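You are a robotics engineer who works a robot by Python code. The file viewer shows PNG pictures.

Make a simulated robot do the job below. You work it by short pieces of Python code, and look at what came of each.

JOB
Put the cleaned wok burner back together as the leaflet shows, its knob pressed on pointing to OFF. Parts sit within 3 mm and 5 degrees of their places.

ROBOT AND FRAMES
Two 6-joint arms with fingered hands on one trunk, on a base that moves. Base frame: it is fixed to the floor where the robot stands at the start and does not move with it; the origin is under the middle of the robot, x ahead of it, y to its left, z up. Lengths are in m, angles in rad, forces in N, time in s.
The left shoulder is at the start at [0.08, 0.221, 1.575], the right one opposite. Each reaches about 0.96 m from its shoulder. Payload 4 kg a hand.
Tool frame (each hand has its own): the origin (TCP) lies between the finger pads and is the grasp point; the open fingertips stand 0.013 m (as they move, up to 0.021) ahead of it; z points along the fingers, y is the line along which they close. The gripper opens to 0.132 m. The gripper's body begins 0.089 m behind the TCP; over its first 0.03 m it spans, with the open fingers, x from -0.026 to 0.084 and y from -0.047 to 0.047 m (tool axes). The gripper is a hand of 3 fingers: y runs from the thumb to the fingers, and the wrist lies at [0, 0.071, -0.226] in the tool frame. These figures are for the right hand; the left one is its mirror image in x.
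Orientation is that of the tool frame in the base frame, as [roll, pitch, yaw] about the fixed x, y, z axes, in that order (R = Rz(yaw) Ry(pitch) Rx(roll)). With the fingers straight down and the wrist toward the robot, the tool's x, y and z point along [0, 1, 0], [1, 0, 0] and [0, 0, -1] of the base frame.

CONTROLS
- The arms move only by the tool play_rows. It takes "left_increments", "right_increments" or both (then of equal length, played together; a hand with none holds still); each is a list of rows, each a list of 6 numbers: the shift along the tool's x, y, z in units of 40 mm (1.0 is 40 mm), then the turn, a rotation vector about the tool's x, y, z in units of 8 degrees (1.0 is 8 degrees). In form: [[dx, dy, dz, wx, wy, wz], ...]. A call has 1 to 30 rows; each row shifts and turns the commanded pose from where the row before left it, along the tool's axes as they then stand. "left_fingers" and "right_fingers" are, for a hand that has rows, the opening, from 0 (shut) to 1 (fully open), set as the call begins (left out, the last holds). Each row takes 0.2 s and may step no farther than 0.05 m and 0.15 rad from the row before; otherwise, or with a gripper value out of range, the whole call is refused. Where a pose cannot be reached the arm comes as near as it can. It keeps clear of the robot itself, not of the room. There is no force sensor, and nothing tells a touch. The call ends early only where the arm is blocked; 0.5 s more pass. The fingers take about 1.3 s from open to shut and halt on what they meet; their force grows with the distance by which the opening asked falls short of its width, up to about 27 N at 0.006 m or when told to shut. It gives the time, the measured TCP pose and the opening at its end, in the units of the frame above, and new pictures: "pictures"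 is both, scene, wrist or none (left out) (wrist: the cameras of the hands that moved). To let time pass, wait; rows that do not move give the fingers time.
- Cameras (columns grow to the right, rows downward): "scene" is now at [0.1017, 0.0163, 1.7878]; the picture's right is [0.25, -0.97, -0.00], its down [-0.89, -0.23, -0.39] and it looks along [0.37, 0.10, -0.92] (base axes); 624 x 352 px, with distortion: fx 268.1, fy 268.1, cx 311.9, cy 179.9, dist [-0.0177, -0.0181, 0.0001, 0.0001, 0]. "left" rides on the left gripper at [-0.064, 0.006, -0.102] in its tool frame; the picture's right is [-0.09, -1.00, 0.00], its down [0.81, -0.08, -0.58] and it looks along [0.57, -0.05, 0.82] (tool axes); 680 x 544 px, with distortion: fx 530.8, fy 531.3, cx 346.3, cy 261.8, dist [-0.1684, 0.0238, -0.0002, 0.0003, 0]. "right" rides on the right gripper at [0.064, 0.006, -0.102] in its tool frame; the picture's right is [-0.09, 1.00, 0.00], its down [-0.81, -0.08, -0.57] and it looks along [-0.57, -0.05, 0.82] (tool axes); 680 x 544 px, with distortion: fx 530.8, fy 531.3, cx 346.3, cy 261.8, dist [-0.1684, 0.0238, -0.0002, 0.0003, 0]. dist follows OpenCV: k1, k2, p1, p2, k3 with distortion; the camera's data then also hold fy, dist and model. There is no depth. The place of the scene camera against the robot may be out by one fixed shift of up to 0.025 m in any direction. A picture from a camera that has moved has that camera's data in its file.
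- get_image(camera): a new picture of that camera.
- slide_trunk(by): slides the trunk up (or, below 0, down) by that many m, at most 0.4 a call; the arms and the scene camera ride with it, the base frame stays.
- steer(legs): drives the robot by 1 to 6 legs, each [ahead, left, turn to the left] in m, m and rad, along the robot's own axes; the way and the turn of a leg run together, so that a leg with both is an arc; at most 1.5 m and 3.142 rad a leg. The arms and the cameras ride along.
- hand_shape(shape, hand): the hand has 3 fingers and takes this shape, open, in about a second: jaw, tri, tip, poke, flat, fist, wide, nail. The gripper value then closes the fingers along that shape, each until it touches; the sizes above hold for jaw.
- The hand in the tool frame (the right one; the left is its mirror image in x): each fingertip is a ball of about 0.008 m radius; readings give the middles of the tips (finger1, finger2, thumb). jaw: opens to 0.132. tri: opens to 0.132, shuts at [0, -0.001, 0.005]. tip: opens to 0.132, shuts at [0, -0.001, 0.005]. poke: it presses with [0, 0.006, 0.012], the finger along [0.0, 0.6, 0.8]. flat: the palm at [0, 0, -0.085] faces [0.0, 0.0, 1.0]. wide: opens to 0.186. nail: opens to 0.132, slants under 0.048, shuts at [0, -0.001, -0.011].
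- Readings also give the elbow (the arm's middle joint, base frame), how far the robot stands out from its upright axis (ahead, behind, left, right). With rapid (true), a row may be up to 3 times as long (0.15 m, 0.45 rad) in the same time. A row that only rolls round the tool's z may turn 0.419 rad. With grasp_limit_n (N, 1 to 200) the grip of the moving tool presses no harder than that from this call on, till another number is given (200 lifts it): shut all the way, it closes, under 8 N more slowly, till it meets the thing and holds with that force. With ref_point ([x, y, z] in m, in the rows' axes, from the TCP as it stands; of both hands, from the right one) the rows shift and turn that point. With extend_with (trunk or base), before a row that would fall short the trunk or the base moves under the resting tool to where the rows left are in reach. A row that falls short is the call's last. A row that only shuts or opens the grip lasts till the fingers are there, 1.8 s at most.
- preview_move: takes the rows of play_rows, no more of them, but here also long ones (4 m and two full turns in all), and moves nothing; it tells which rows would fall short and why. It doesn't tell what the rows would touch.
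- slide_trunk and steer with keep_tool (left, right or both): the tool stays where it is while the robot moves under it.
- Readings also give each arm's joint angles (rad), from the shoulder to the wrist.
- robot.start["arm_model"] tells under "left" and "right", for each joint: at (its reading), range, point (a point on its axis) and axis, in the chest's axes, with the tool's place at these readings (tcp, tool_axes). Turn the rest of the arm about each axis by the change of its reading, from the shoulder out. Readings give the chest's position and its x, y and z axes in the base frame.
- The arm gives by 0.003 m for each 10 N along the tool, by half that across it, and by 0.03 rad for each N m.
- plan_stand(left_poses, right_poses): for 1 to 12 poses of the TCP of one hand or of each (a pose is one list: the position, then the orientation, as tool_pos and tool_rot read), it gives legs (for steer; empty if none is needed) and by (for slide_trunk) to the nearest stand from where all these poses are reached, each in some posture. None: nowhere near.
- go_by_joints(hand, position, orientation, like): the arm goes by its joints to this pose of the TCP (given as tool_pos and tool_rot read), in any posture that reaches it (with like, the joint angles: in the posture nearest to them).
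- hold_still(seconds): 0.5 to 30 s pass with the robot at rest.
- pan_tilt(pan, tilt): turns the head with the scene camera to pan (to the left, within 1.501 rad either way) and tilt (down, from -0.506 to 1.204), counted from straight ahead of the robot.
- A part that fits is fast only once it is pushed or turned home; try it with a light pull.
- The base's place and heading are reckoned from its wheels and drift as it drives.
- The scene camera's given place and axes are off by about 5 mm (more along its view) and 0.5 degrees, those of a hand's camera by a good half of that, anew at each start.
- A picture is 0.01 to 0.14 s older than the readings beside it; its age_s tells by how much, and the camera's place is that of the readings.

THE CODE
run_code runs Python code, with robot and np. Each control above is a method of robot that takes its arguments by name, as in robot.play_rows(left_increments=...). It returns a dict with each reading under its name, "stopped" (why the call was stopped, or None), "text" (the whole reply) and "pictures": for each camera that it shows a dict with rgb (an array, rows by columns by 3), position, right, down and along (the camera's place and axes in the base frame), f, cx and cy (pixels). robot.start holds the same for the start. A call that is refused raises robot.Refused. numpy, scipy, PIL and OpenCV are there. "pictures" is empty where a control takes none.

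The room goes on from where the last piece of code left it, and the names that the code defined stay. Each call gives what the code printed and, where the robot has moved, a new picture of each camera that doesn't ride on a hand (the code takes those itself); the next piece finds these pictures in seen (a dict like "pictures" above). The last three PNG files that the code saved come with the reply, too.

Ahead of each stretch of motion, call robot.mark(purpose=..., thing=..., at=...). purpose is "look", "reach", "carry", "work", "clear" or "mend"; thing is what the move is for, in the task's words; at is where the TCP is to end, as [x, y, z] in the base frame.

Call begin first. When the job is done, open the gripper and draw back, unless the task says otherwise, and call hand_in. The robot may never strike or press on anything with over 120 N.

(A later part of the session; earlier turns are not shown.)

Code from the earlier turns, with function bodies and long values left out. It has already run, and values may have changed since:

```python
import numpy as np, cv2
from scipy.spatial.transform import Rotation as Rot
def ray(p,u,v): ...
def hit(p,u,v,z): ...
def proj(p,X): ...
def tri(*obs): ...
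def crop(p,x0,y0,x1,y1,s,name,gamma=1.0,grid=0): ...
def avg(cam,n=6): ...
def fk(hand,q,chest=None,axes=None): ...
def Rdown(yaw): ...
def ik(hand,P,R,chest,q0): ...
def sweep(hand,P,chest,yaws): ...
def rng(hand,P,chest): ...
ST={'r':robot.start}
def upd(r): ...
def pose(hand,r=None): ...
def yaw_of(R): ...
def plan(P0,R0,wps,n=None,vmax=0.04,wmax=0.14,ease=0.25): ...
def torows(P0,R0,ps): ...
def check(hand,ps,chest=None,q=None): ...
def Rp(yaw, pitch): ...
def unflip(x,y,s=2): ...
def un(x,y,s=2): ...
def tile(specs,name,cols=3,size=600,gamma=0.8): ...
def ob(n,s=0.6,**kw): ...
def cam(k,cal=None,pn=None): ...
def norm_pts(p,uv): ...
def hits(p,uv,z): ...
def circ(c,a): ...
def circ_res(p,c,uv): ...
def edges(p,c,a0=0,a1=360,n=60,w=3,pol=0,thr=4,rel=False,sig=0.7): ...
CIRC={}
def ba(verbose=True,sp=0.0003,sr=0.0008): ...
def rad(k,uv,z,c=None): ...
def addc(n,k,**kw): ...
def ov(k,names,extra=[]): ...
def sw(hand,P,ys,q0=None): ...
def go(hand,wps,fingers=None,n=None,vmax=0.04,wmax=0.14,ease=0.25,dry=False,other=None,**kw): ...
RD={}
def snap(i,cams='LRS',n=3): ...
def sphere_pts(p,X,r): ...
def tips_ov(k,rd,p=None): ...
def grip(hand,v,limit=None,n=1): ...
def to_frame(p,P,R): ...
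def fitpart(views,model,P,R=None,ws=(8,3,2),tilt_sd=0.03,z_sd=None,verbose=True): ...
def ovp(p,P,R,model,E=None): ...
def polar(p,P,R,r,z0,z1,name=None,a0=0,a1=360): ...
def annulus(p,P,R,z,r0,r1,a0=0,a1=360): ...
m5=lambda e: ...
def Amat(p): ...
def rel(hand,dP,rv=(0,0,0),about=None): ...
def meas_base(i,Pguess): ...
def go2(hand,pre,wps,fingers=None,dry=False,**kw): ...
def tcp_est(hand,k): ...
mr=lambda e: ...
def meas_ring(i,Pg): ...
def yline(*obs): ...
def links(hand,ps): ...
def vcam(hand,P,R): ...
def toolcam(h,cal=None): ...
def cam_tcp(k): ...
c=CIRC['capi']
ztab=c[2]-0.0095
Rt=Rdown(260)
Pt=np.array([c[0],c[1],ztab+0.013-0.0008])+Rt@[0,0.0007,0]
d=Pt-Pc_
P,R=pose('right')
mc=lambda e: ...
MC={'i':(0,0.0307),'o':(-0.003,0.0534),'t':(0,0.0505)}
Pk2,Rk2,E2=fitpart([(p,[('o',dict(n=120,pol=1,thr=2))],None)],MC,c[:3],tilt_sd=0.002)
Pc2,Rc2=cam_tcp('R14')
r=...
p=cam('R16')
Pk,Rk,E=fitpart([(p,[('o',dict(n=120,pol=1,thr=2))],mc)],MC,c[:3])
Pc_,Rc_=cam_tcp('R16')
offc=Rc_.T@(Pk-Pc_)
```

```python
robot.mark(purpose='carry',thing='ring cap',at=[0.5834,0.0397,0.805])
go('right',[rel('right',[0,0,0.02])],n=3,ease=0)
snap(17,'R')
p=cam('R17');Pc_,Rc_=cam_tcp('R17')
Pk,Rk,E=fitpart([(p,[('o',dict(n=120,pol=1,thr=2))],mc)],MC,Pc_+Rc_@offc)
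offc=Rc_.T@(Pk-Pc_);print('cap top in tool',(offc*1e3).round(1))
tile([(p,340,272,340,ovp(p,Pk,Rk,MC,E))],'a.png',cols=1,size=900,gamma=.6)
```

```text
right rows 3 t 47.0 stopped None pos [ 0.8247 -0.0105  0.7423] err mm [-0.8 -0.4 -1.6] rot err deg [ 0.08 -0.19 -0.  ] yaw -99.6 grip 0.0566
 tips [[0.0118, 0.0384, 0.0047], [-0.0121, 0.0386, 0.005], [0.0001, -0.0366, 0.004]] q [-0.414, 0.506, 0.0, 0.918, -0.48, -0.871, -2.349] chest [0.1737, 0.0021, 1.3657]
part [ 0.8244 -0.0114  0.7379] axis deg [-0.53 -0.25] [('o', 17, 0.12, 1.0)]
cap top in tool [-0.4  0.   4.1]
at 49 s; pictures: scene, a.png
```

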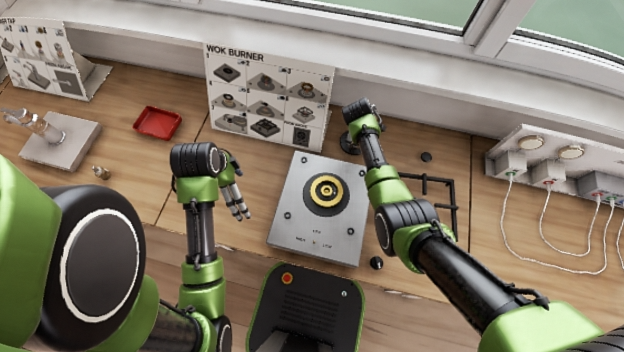

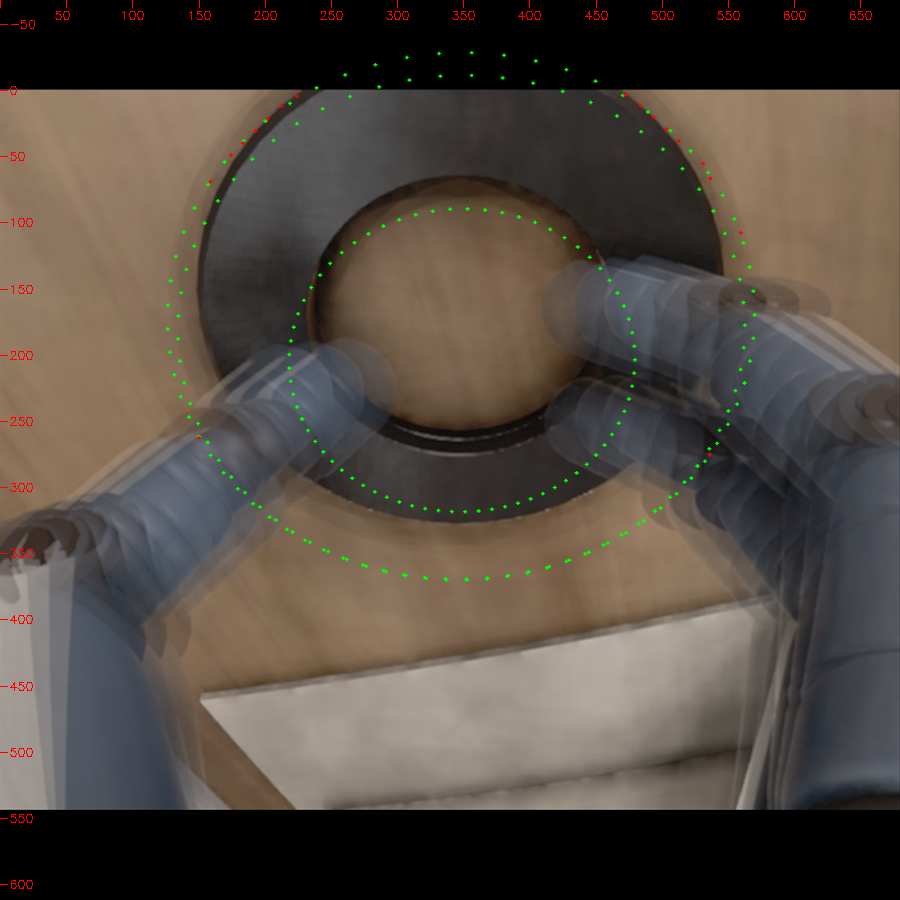

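```python
snap(18,'LR')
p=cam('R18');Pc_,Rc_=cam_tcp('R18')
mfree=lambda e:~((e[:,1]>120)&(e[:,1]<320)&((e[:,0]<260)|(e[:,0]>430)))|((e[:,0]<170)&(e[:,1]<200))
Pk,Rk,E=fitpart([(p,[('o',dict(n=120,pol=1,thr=2))],mfree)],MC,c[:3],tilt_sd=0.005)
print('cap top in tool',(Rc_.T@(Pk-Pc_)*1e3).round(1),Pc_)
tile([(p,340,272,340,ovp(p,Pk,Rk,MC,E)),('L18',510,490,70),('R16',140,235,60),('R16',580,190,90)],'a.png',cols=2,size=800,gamma=.6)
```

```text
part [ 0.8244 -0.0119  0.72  ] axis deg [-0.02  0.13] [('o', 54, 0.01, 0.27)]
cap top in tool [ 0.1 -0.2 21.9] [ 0.82431222 -0.01182309  0.74198624]
at 49 s; pictures: a.png
```

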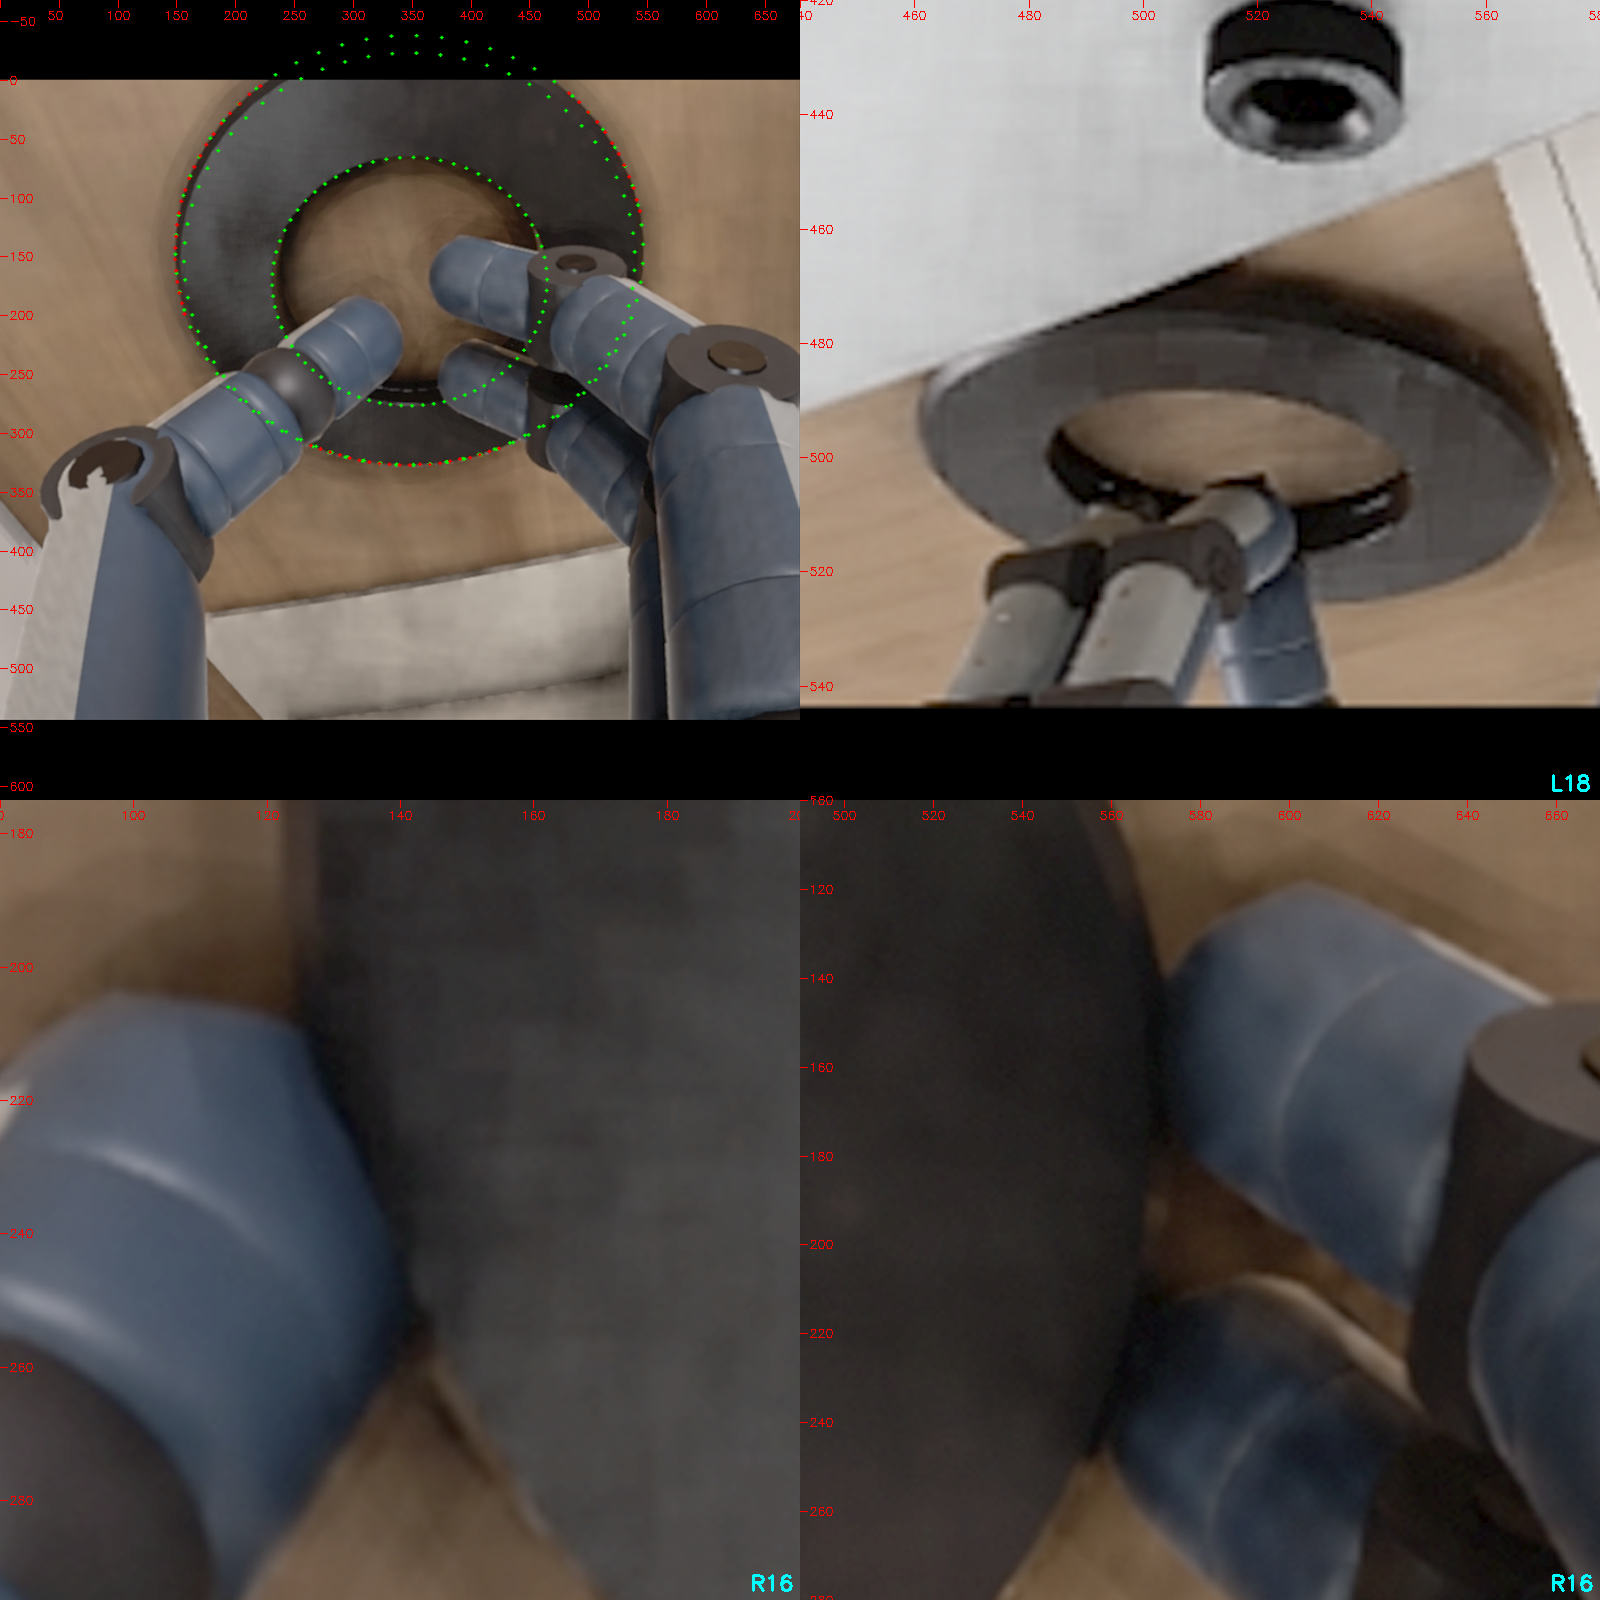

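```python
robot.mark(purpose='mend',thing='ring cap',at=[0.8244,-0.0119,0.7205])
P,R=pose('right')
Rt=R@Rot.from_euler('x',np.radians(-0.7)).as_matrix()
d=Rc_@np.array([0.0001,0.0003,0.0219+0.0008])
go2('right',[(P,R)],[(P+d,Rt)],fingers=0.93,n=4,ease=0.5)
snap(19,'R')
p=cam('R19');Pc_,Rc_=cam_tcp('R19')
Pk,Rk,E=fitpart([(p,[('o',dict(n=120,pol=1,thr=2))],None)],MC,[0.8244,-0.0119,0.7203],tilt_sd=0.003)
print('cap top in tool',(Rc_.T@(Pk-Pc_)*1e3).round(1),Pc_,np.degrees(ST['r']['right_tool_rot']))
tile([(p,340,272,340,ovp(p,Pk,Rk,MC,E)+tips_ov('R19',RD[19]))],'a.png',cols=1,size=1000,gamma=.6)
```

```text
right rows 5 t 51.3 stopped None pos [ 0.825  -0.0117  0.7217] err mm [ 0.6 -1.2  2.1] rot err deg [-0.46 -0.34 -0.06] yaw -99.7 grip 0.1229
 tips [[0.0122, 0.0686, 0.0046], [-0.0114, 0.0689, 0.0046], [0.0002, -0.0707, 0.0041]] q [-0.414, 0.545, 0.0, 0.791, -0.515, -0.799, -2.299] chest [0.1736, 0.0013, 1.3656]
part [ 0.8246 -0.012   0.7213] axis deg [-0.17 -0.  ] [('o', 95, -0.07, 0.62)]
cap top in tool [-0.2  0.1  1. ] [ 0.82464284 -0.01218612  0.72226194] [179.67956455  -0.22918312 -99.69465635]
at 51 s; pictures: scene, a.png
```

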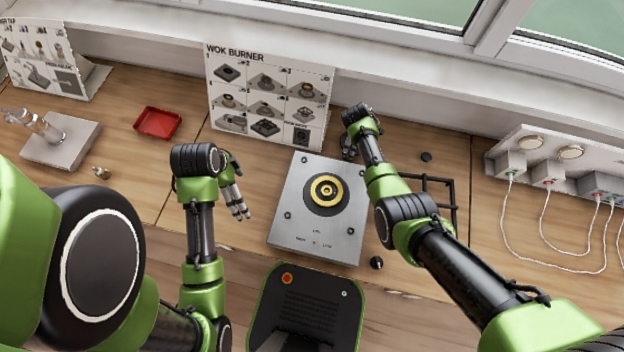

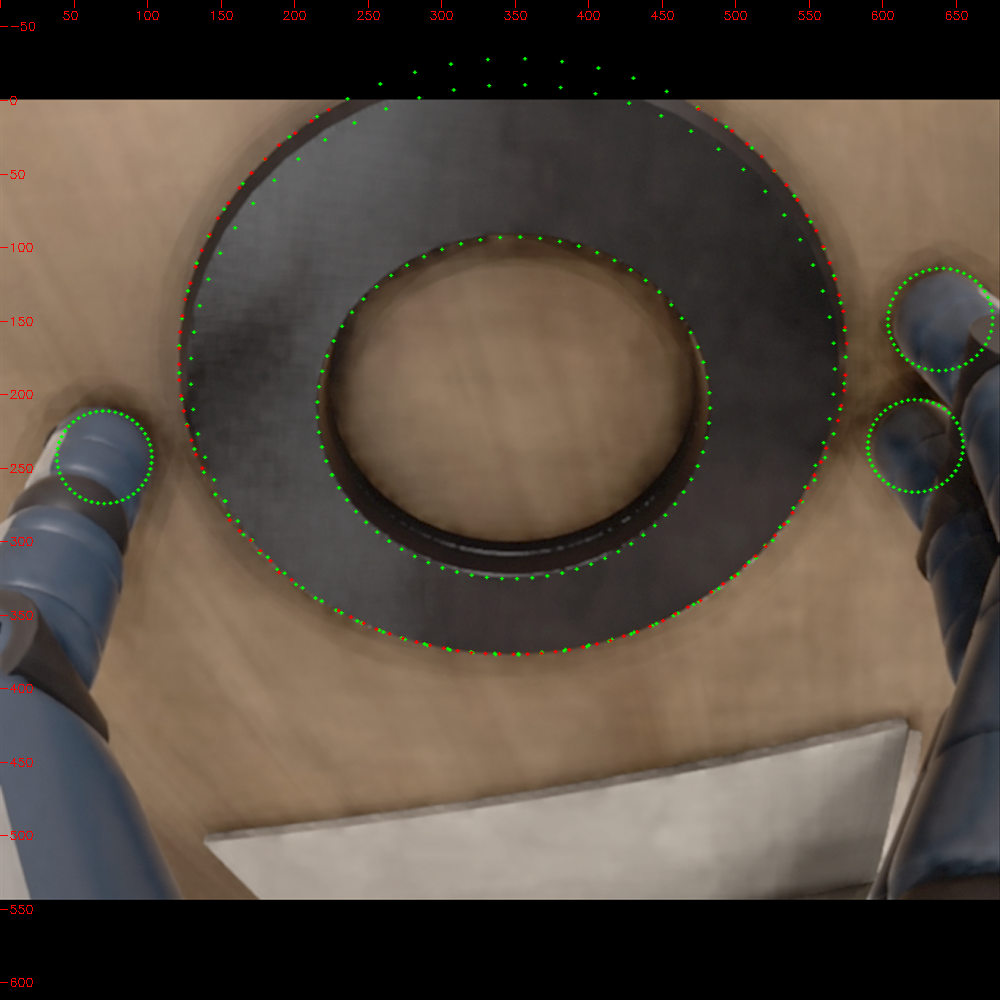

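```python
r=upd(robot.play_rows(right_increments=[[0,0,0.001/0.04,0,0,0],[0]*6,[0]*6,[0]*6,[0]*6],right_fingers=0,grasp_limit_n=20))
print(r['time'],r['stopped'],r['right_grip_width'],r['right_fingertips'],r['right_tool_pos'],np.degrees(r['right_tool_rot']))
snap(20,'R')
p=cam('R20');Pc_,Rc_=cam_tcp('R20')
Pk,Rk,E=fitpart([(p,[('o',dict(n=120,pol=1,thr=2))],mc)],MC,[0.8244,-0.0119,0.7203])
offc=Rc_.T@(Pk-Pc_);print('cap top in tool',(offc*1e3).round(1))
tile([(p,340,272,340,ovp(p,Pk,Rk,MC,E)+tips_ov('R20',RD[20])),('R20',140,235,60),('R20',580,190,90)],'a.png',cols=3,size=660,gamma=.6)
```

```text
52.8 None 0.1002 [[0.0122, 0.0594, 0.006], [-0.0117, 0.06, 0.0049], [0.0007, -0.0602, 0.0042]] [0.8271, -0.0098, 0.723] [179.62226877  -0.17188734 -99.69465635]
part [ 0.826  -0.0121  0.7198] axis deg [-0.26 -0.93] [('o', 76, -0.01, 0.58)]
cap top in tool [1.6 0.1 2.2]
at 53 s; pictures: scene, a.png
```

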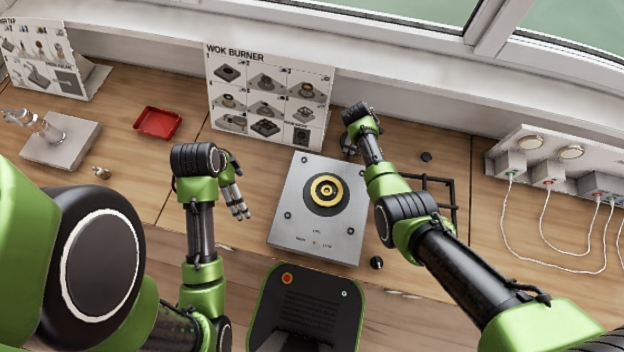

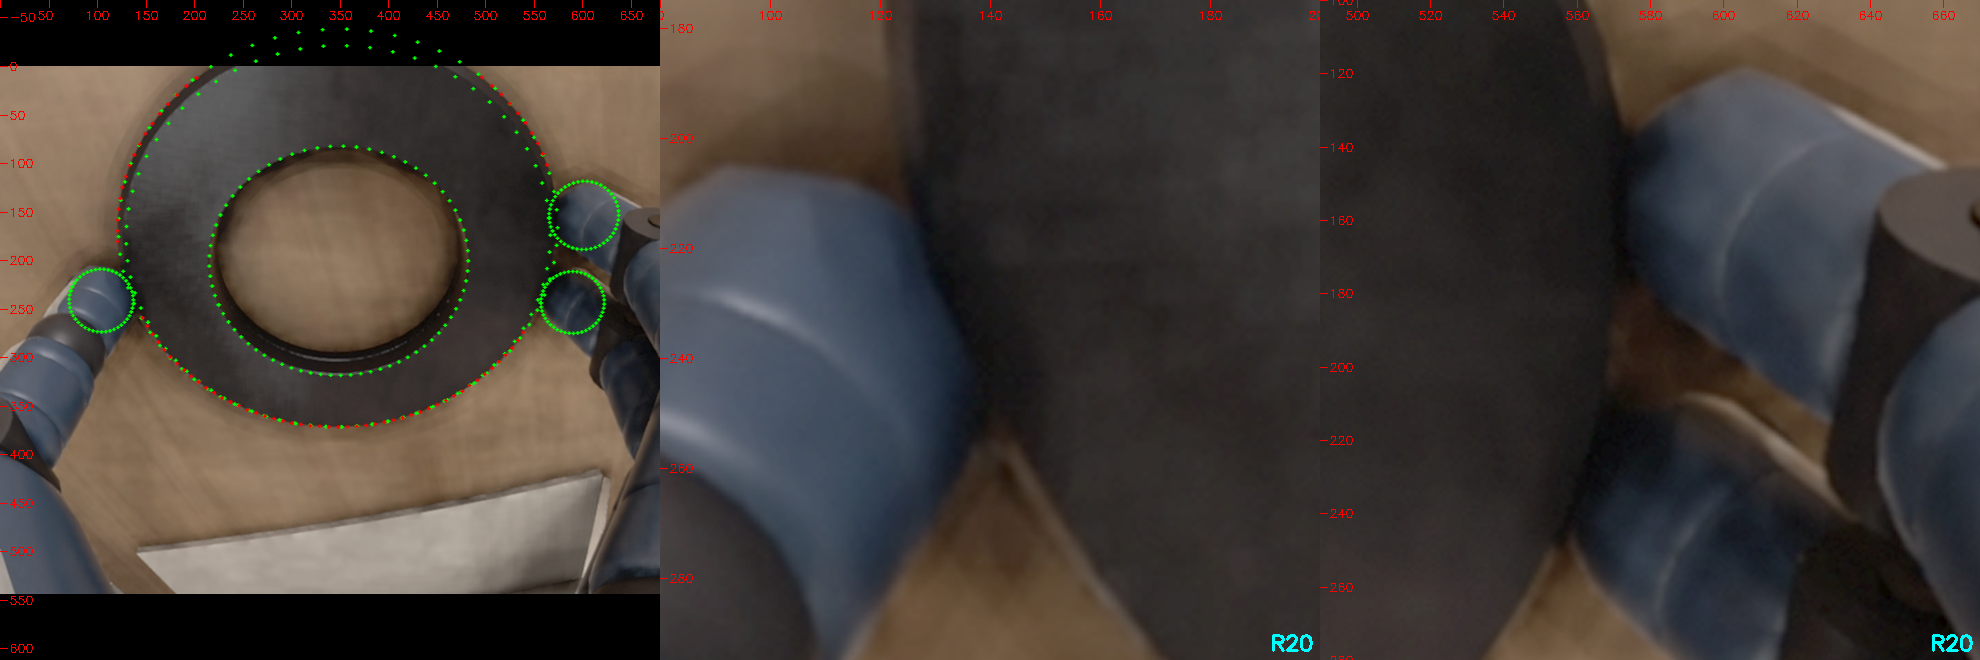

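```python
robot.mark(purpose='carry',thing='ring cap',at=[0.5834,0.0397,0.805])
r=upd(robot.play_rows(right_increments=[[0,0,-0.003/0.04,0,0,0]]*4))
print(r['time'],r['stopped'],r['right_grip_width'],r['right_fingertips'],r['right_tool_pos'],np.degrees(r['right_tool_rot']))
snap(21,'R',n=1)
p=cam('R21');Pc_,Rc_=cam_tcp('R21')
tile([(p,340,272,340)],'a.png',cols=1,size=800,gamma=.6)
Pk,Rk,E=fitpart([(p,[('o',dict(n=120,pol=1,thr=2))],mc)],MC,Pc_+Rc_@offc)
print('cap top in tool',(Rc_.T@(Pk-Pc_)*1e3).round(1))
tile([(p,340,272,340,ovp(p,Pk,Rk,MC,E)+tips_ov('R21',RD[21])),('R21',140,235,60),('R21',580,190,90)],'a.png',cols=3,size=660,gamma=.6)
```

```text
54.3 None 0.0341 [[0.0116, 0.02, 0.0026], [-0.0119, 0.0205, 0.0019], [0.0002, -0.0148, -0.0009]] [0.8254, -0.0117, 0.7293] [179.33578988  -0.17188734 -99.75195213]
part [ 0.8233 -0.0141  0.7288] axis deg [ 0.1  -0.48] [('o', 14, -0.16, 0.85)]
cap top in tool [ 1.8 -0.1  2.3]
at 55 s; pictures: scene, a.png
```

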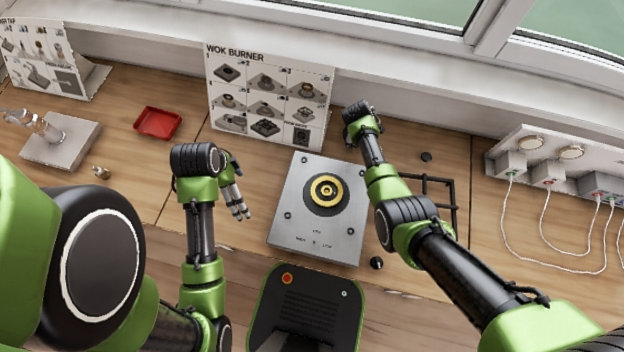

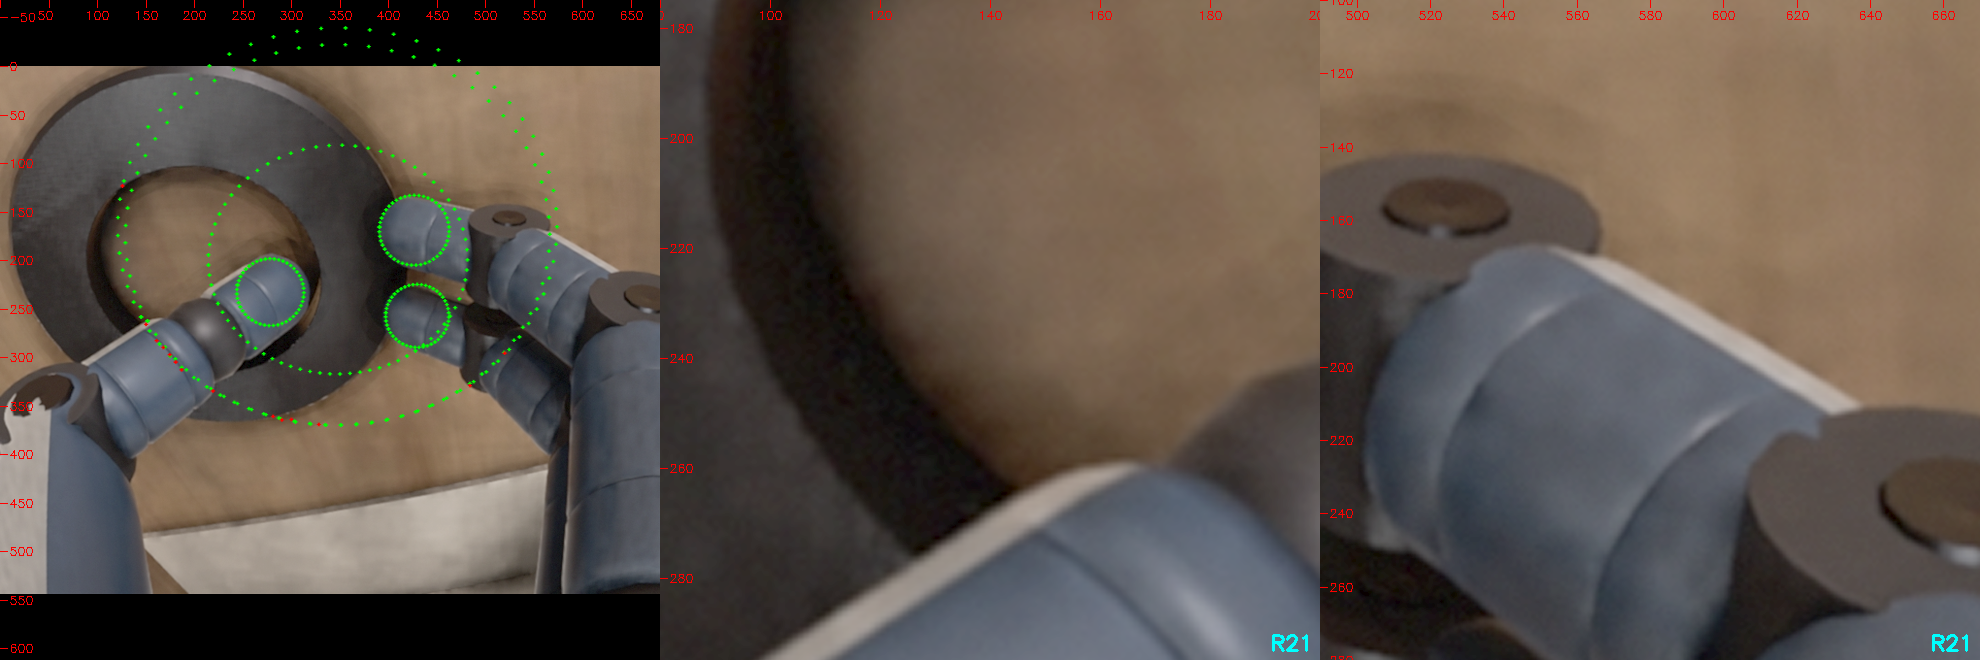

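```python
snap(22,'LR')
p=cam('R22');Pc_,Rc_=cam_tcp('R22');print(Pc_)
tile([(p,340,272,340),('L22',510,490,70)],'a.png',cols=2,size=950,gamma=.6)
```

```text
[ 0.82362673 -0.01218819  0.73129566]
at 58 s; pictures: a.png
```

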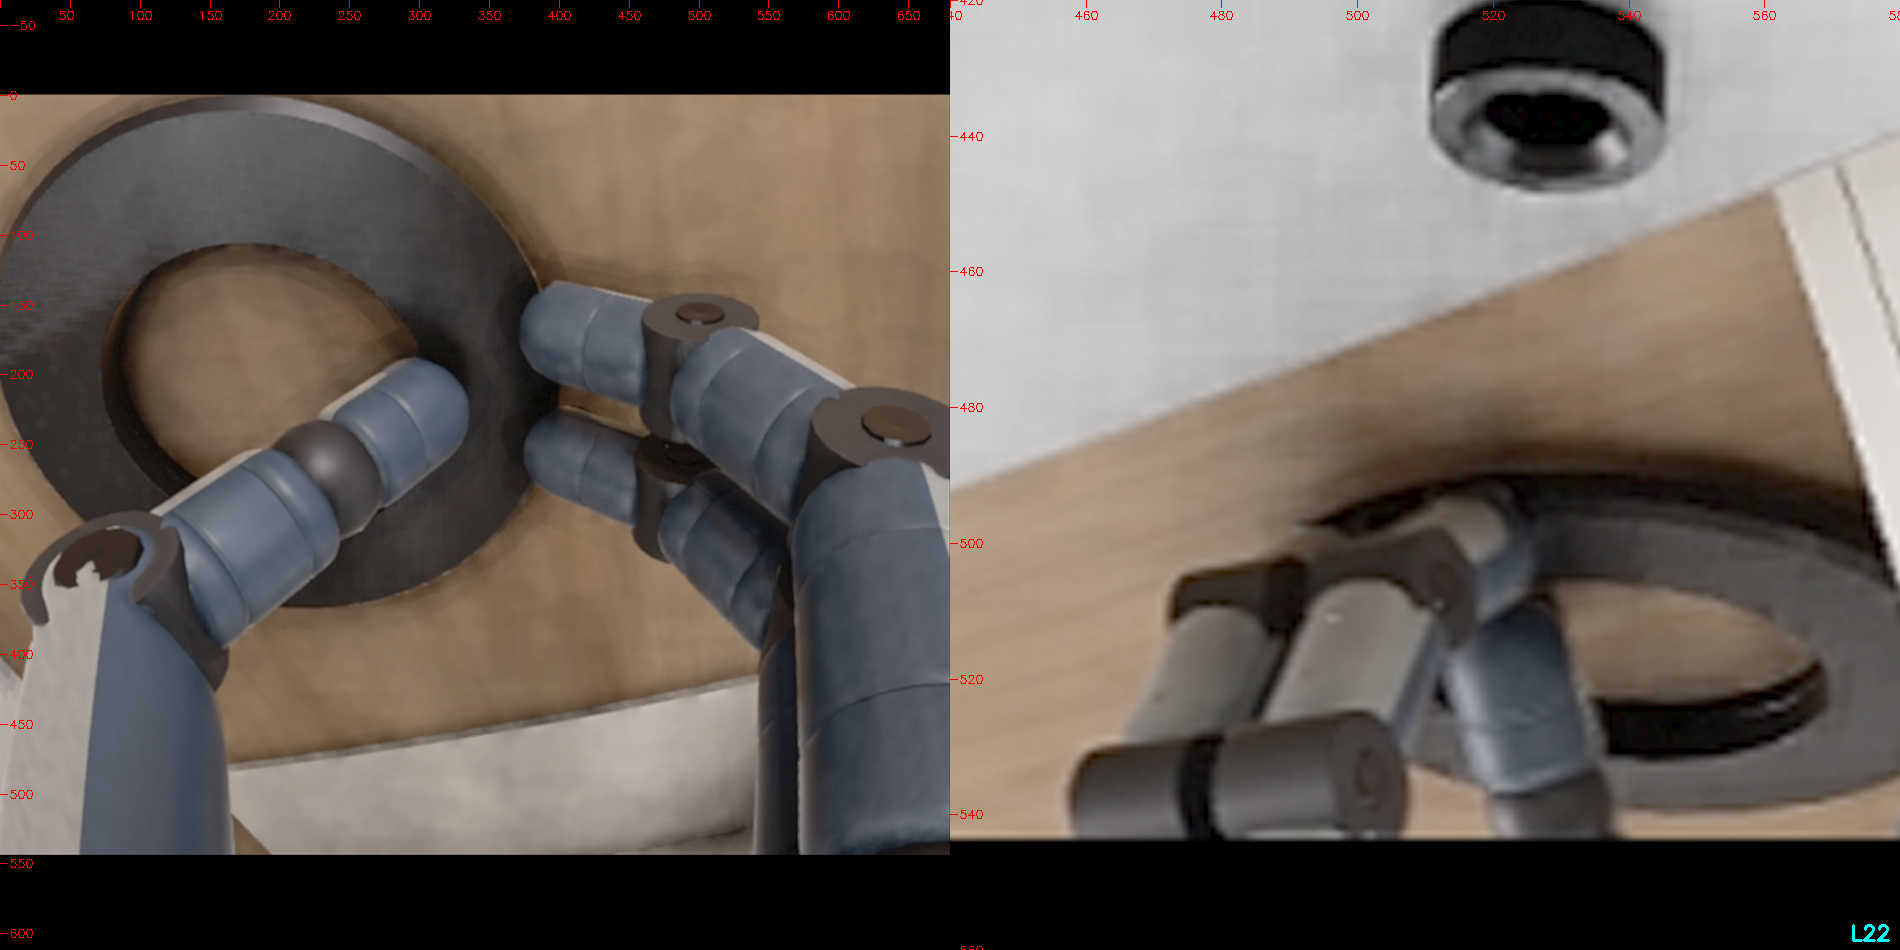

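```python
p=cam('R22');Pc_,Rc_=cam_tcp('R22')
g=rad('R22',[(73,200),(170,106),(100,140),(250,130),(120,275)],0.7203);print(g)
m22=lambda e:~((e[:,0]>360)&(e[:,1]>120)&(e[:,1]<300))&~((e[:,0]<215)&(e[:,1]>285))
Pk,Rk,E=fitpart([(p,[('o',dict(n=120,pol=1,thr=2))],m22)],MC,g[:3],tilt_sd=0.01)
CAP=Pk.copy()
yaw=260;Rt=Rdown(yaw)
Pt=np.r_[CAP[:2],0.75]+Rt@[0,0.042+0.001,0];print(Pt)
robot.mark(purpose='mend',thing='ring cap',at=[Pt[0],Pt[1],0.712])
P,R=pose('right')
go('right',[(P+[0,0,0.010],R),(P+(Pt-Pc_),Rt)],n=4,ease=0)
r=upd(robot.hand_shape(shape='nail',hand='right'));print(r['right_grip_width'],r['right_fingertips'])
r=grip('right',0.29)
snap(23,'LR')
tile([('R23',340,272,340,tips_ov('R23',RD[23])),('L23',510,490,70)],'a.png',cols=2,size=950,gamma=.6)
```

```text
[ 0.86373263 -0.01921052  0.7203      0.02888149]
part [ 0.864  -0.0175  0.7211] axis deg [-0.09 -0.  ] [('o', 48, -0.0, 0.59)]
[ 0.82165514 -0.01000335  0.75      ]
right rows 4 t 59.3 stopped None pos [ 0.8234 -0.009   0.7491] err mm [-0.   0.5  1.1] rot err deg [-0.03  0.16 -0.21] yaw -100.2 grip 0.0
 tips [[0.0125, 0.0066, 0.0061], [-0.0116, 0.0071, 0.0063], [0.0, -0.0045, 0.0038]] q [-0.421, 0.501, 0.0, 0.948, -0.48, -0.901, -2.347] chest [0.1745, 0.0033, 1.3666]
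0.1316 [[0.012, 0.0642, 0.0088], [-0.0119, 0.0662, 0.0082], [0.0002, -0.0703, 0.006]]
right grip -> 0.038 t 62.8 stopped None pos [ 0.8235 -0.0091  0.749 ] rot [ 179.85   -0.06 -100.21] tips [[0.0117, 0.0268, -0.0111], [-0.0126, 0.0273, -0.0111], [-0.0006, -0.0278, -0.0118]]
at 63 s; pictures: scene, a.png
```

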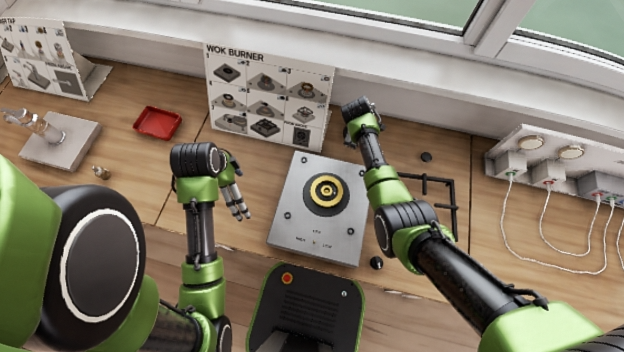

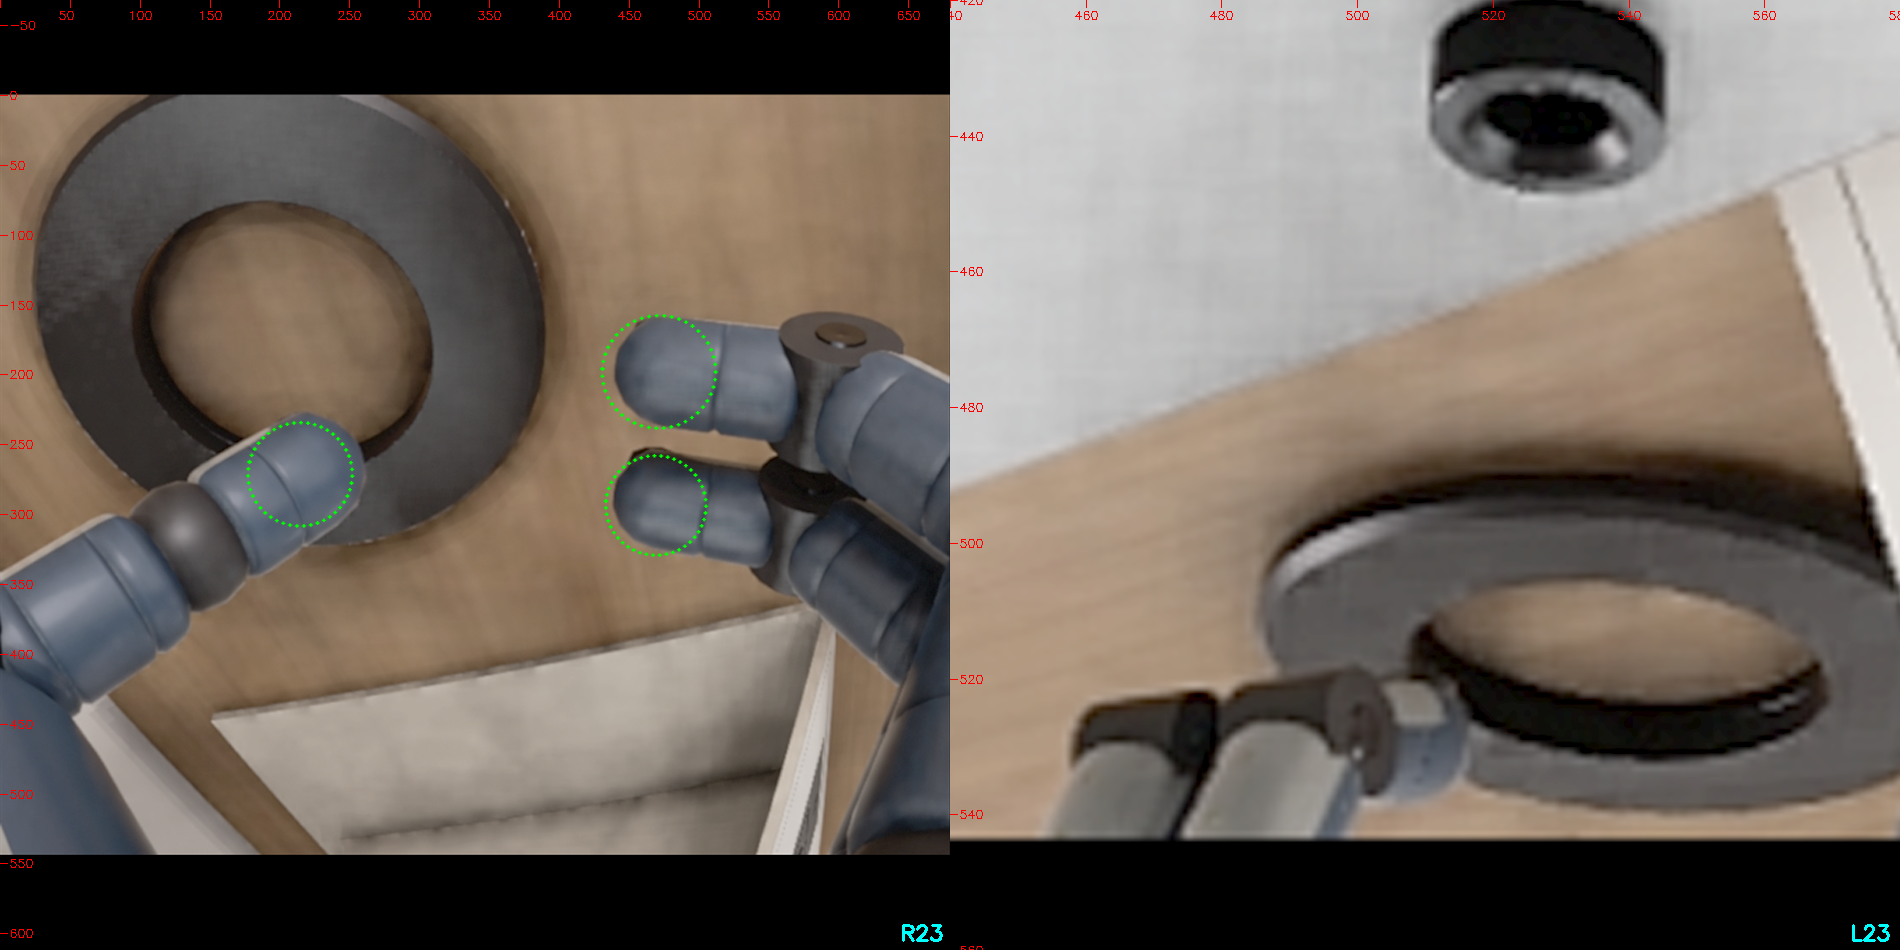

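```python
p=cam('R23');Pc_,Rc_=cam_tcp('R23')
MC={'i':(0,0.0307),'o':(-0.002,0.0534),'t':(0,0.0515)}
m23=lambda e:~((e[:,0]>90)&(e[:,0]<235)&(e[:,1]>270))
Pk,Rk,E=fitpart([(p,[('o',dict(n=120,pol=1,thr=2))],m23)],MC,CAP,tilt_sd=0.003)
CAP=Pk.copy();print('cap top in tool',(Rc_.T@(Pk-Pc_)*1e3).round(1))
Rt=Rdown(260)
Pt=np.r_[CAP[:2],CAP[2]-0.0095+0.0055-0.0113]+Rt@[0,0.042,0];print(Pt)
P,R=pose('right');d=Pt-Pc_
go('right',[(P+d*[1,1,0.6],Rt),(P+d,Rt)],n=6,ease=0.5)
snap(24,'LR')
p=cam('R24');Pc_,Rc_=cam_tcp('R24');print(Pc_)
tile([('R24',340,272,340,tips_ov('R24',RD[24])+ovp(p,CAP,np.eye(3),MC)),('L24',510,490,70)],'a.png',cols=2,size=950,gamma=.6)
```

```text
part [ 0.8629 -0.0172  0.7194] axis deg [0.05 0.07] [('o', 74, 0.01, 0.65)]
cap top in tool [  0.3 -41.8  29.5]
[ 0.8215207  -0.00995208  0.70414564]
right rows 6 t 64.6 stopped None pos [ 0.8228 -0.0095  0.7073] err mm [-0.4 -0.   3.2] rot err deg [ 0.06 -0.34  0.19] yaw -99.8 grip 0.0387
 tips [[0.0117, 0.0268, -0.0111], [-0.0126, 0.0273, -0.0111], [0.0002, -0.0269, -0.0123]] q [-0.421, 0.557, 0.0, 0.721, -0.559, -0.744, -2.238] chest [0.1734, 0.0009, 1.3669]
[ 0.82234781 -0.00996343  0.70814783]
at 65 s; pictures: scene, a.png
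```

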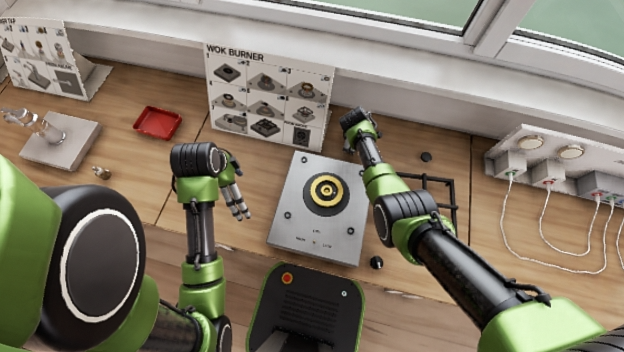

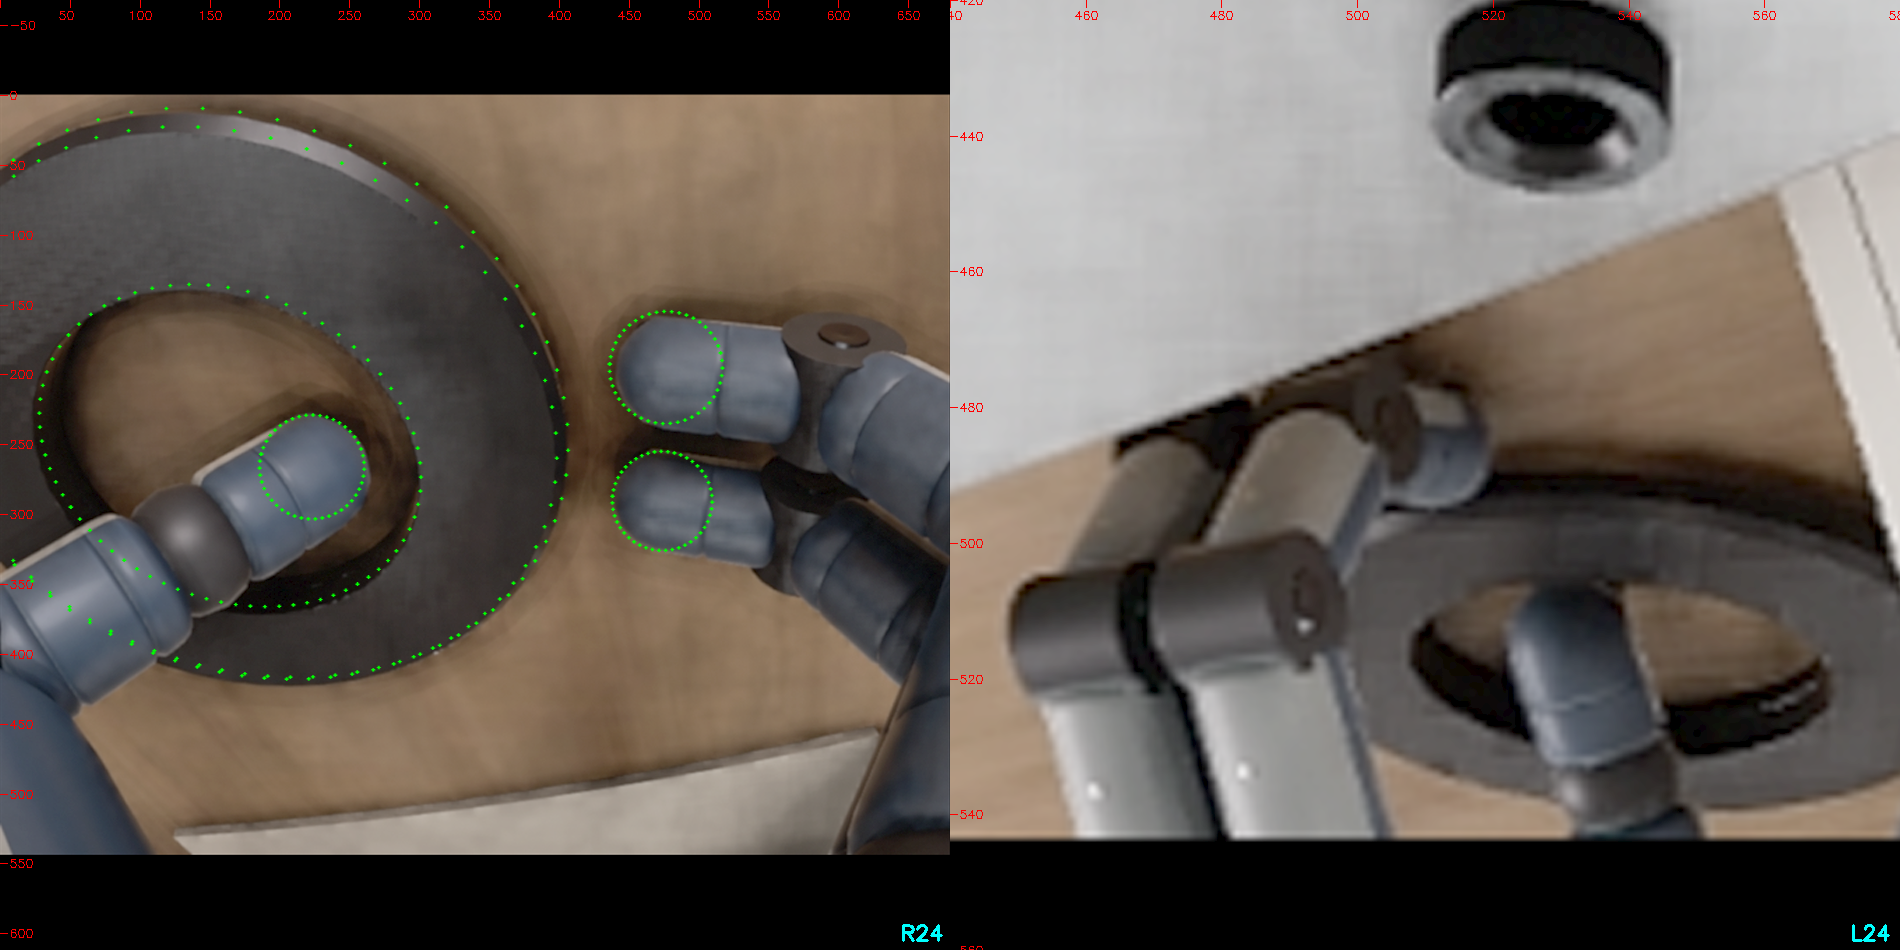

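```python
grip('right',0,limit=15)
snap(25,'LR')
p=cam('R25');Pc_,Rc_=cam_tcp('R25');print(Pc_)
m25=lambda e:~((e[:,0]<200)&(e[:,1]>290))&~((e[:,0]>360)&(e[:,1]>140)&(e[:,1]<350))
Pk,Rk,E=fitpart([(p,[('o',dict(n=120,pol=1,thr=2))],m25)],MC,CAP,ws=(12,5,3,2),tilt_sd=0.1)
offc=Rc_.T@(Pk-Pc_);print('cap top in tool',(offc*1e3).round(1))
tile([(p,340,272,340,tips_ov('R25',RD[25])+ovp(p,Pk,Rk,MC,E)),('L25',510,490,70)],'a.png',cols=2,size=950,gamma=.6)
```

```text
right grip -> 0.0239 t 65.4 stopped None pos [ 0.8244 -0.0086  0.7082] rot [-179.34    0.23  -99.87] tips [[0.0115, 0.0186, -0.011], [-0.0118, 0.0195, -0.0105], [0.0002, -0.0206, -0.0127]]
[ 0.82537685 -0.01006633  0.70800378]
part [ 0.8627 -0.0181  0.7206] axis deg [-5.1  -0.09] [('o', 41, -0.17, 0.76)]
cap top in tool [  1.6 -38.3 -12.2]
at 65 s; pictures: scene, a.png
```

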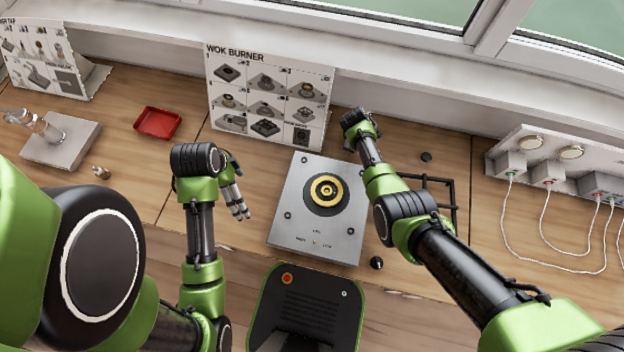

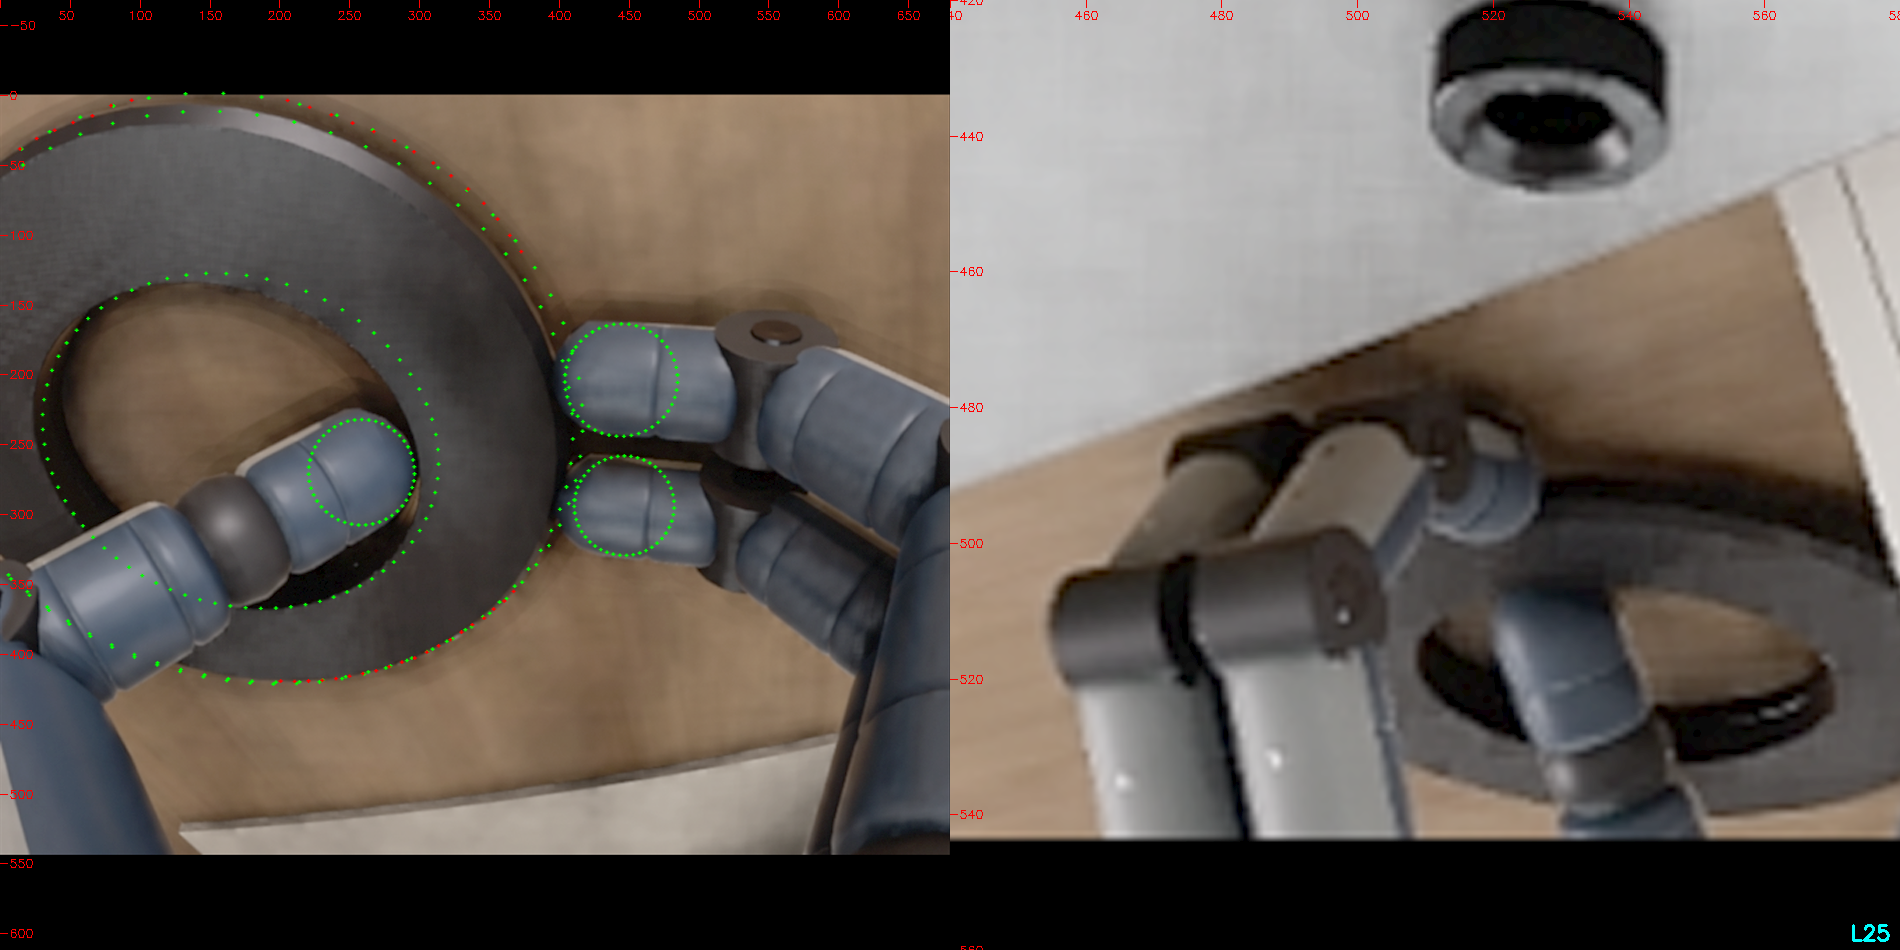

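```python
robot.mark(purpose='carry',thing='ring cap',at=[0.542,0.047,0.79])
r=upd(robot.play_rows(right_increments=[[0,0,-0.002/0.04,0,0,0]]*2+[[0,0,-0.005/0.04,0,0,0]]*3))
print(r['time'],r['stopped'],r['right_grip_width'],r['right_fingertips'],r['right_tool_pos'],np.degrees(r['right_tool_rot']))
snap(26,'LR',n=1)
p=cam('R26');Pc_,Rc_=cam_tcp('R26');print(Pc_)
tile([(p,340,272,340,tips_ov('R26',RD[26])),('L26',510,490,70)],'a.png',cols=2,size=950,gamma=.6)
```

```text
67.0 None 0.0163 [[0.012, 0.015, -0.0123], [-0.0121, 0.0135, -0.0114], [0.0006, -0.0148, -0.0152]] [0.8208, -0.0093, 0.723] [-179.85145189    0.11459156  -99.80924791]
[ 0.82160216 -0.01026215  0.723711  ]
at 67 s; pictures: scene, a.png
```

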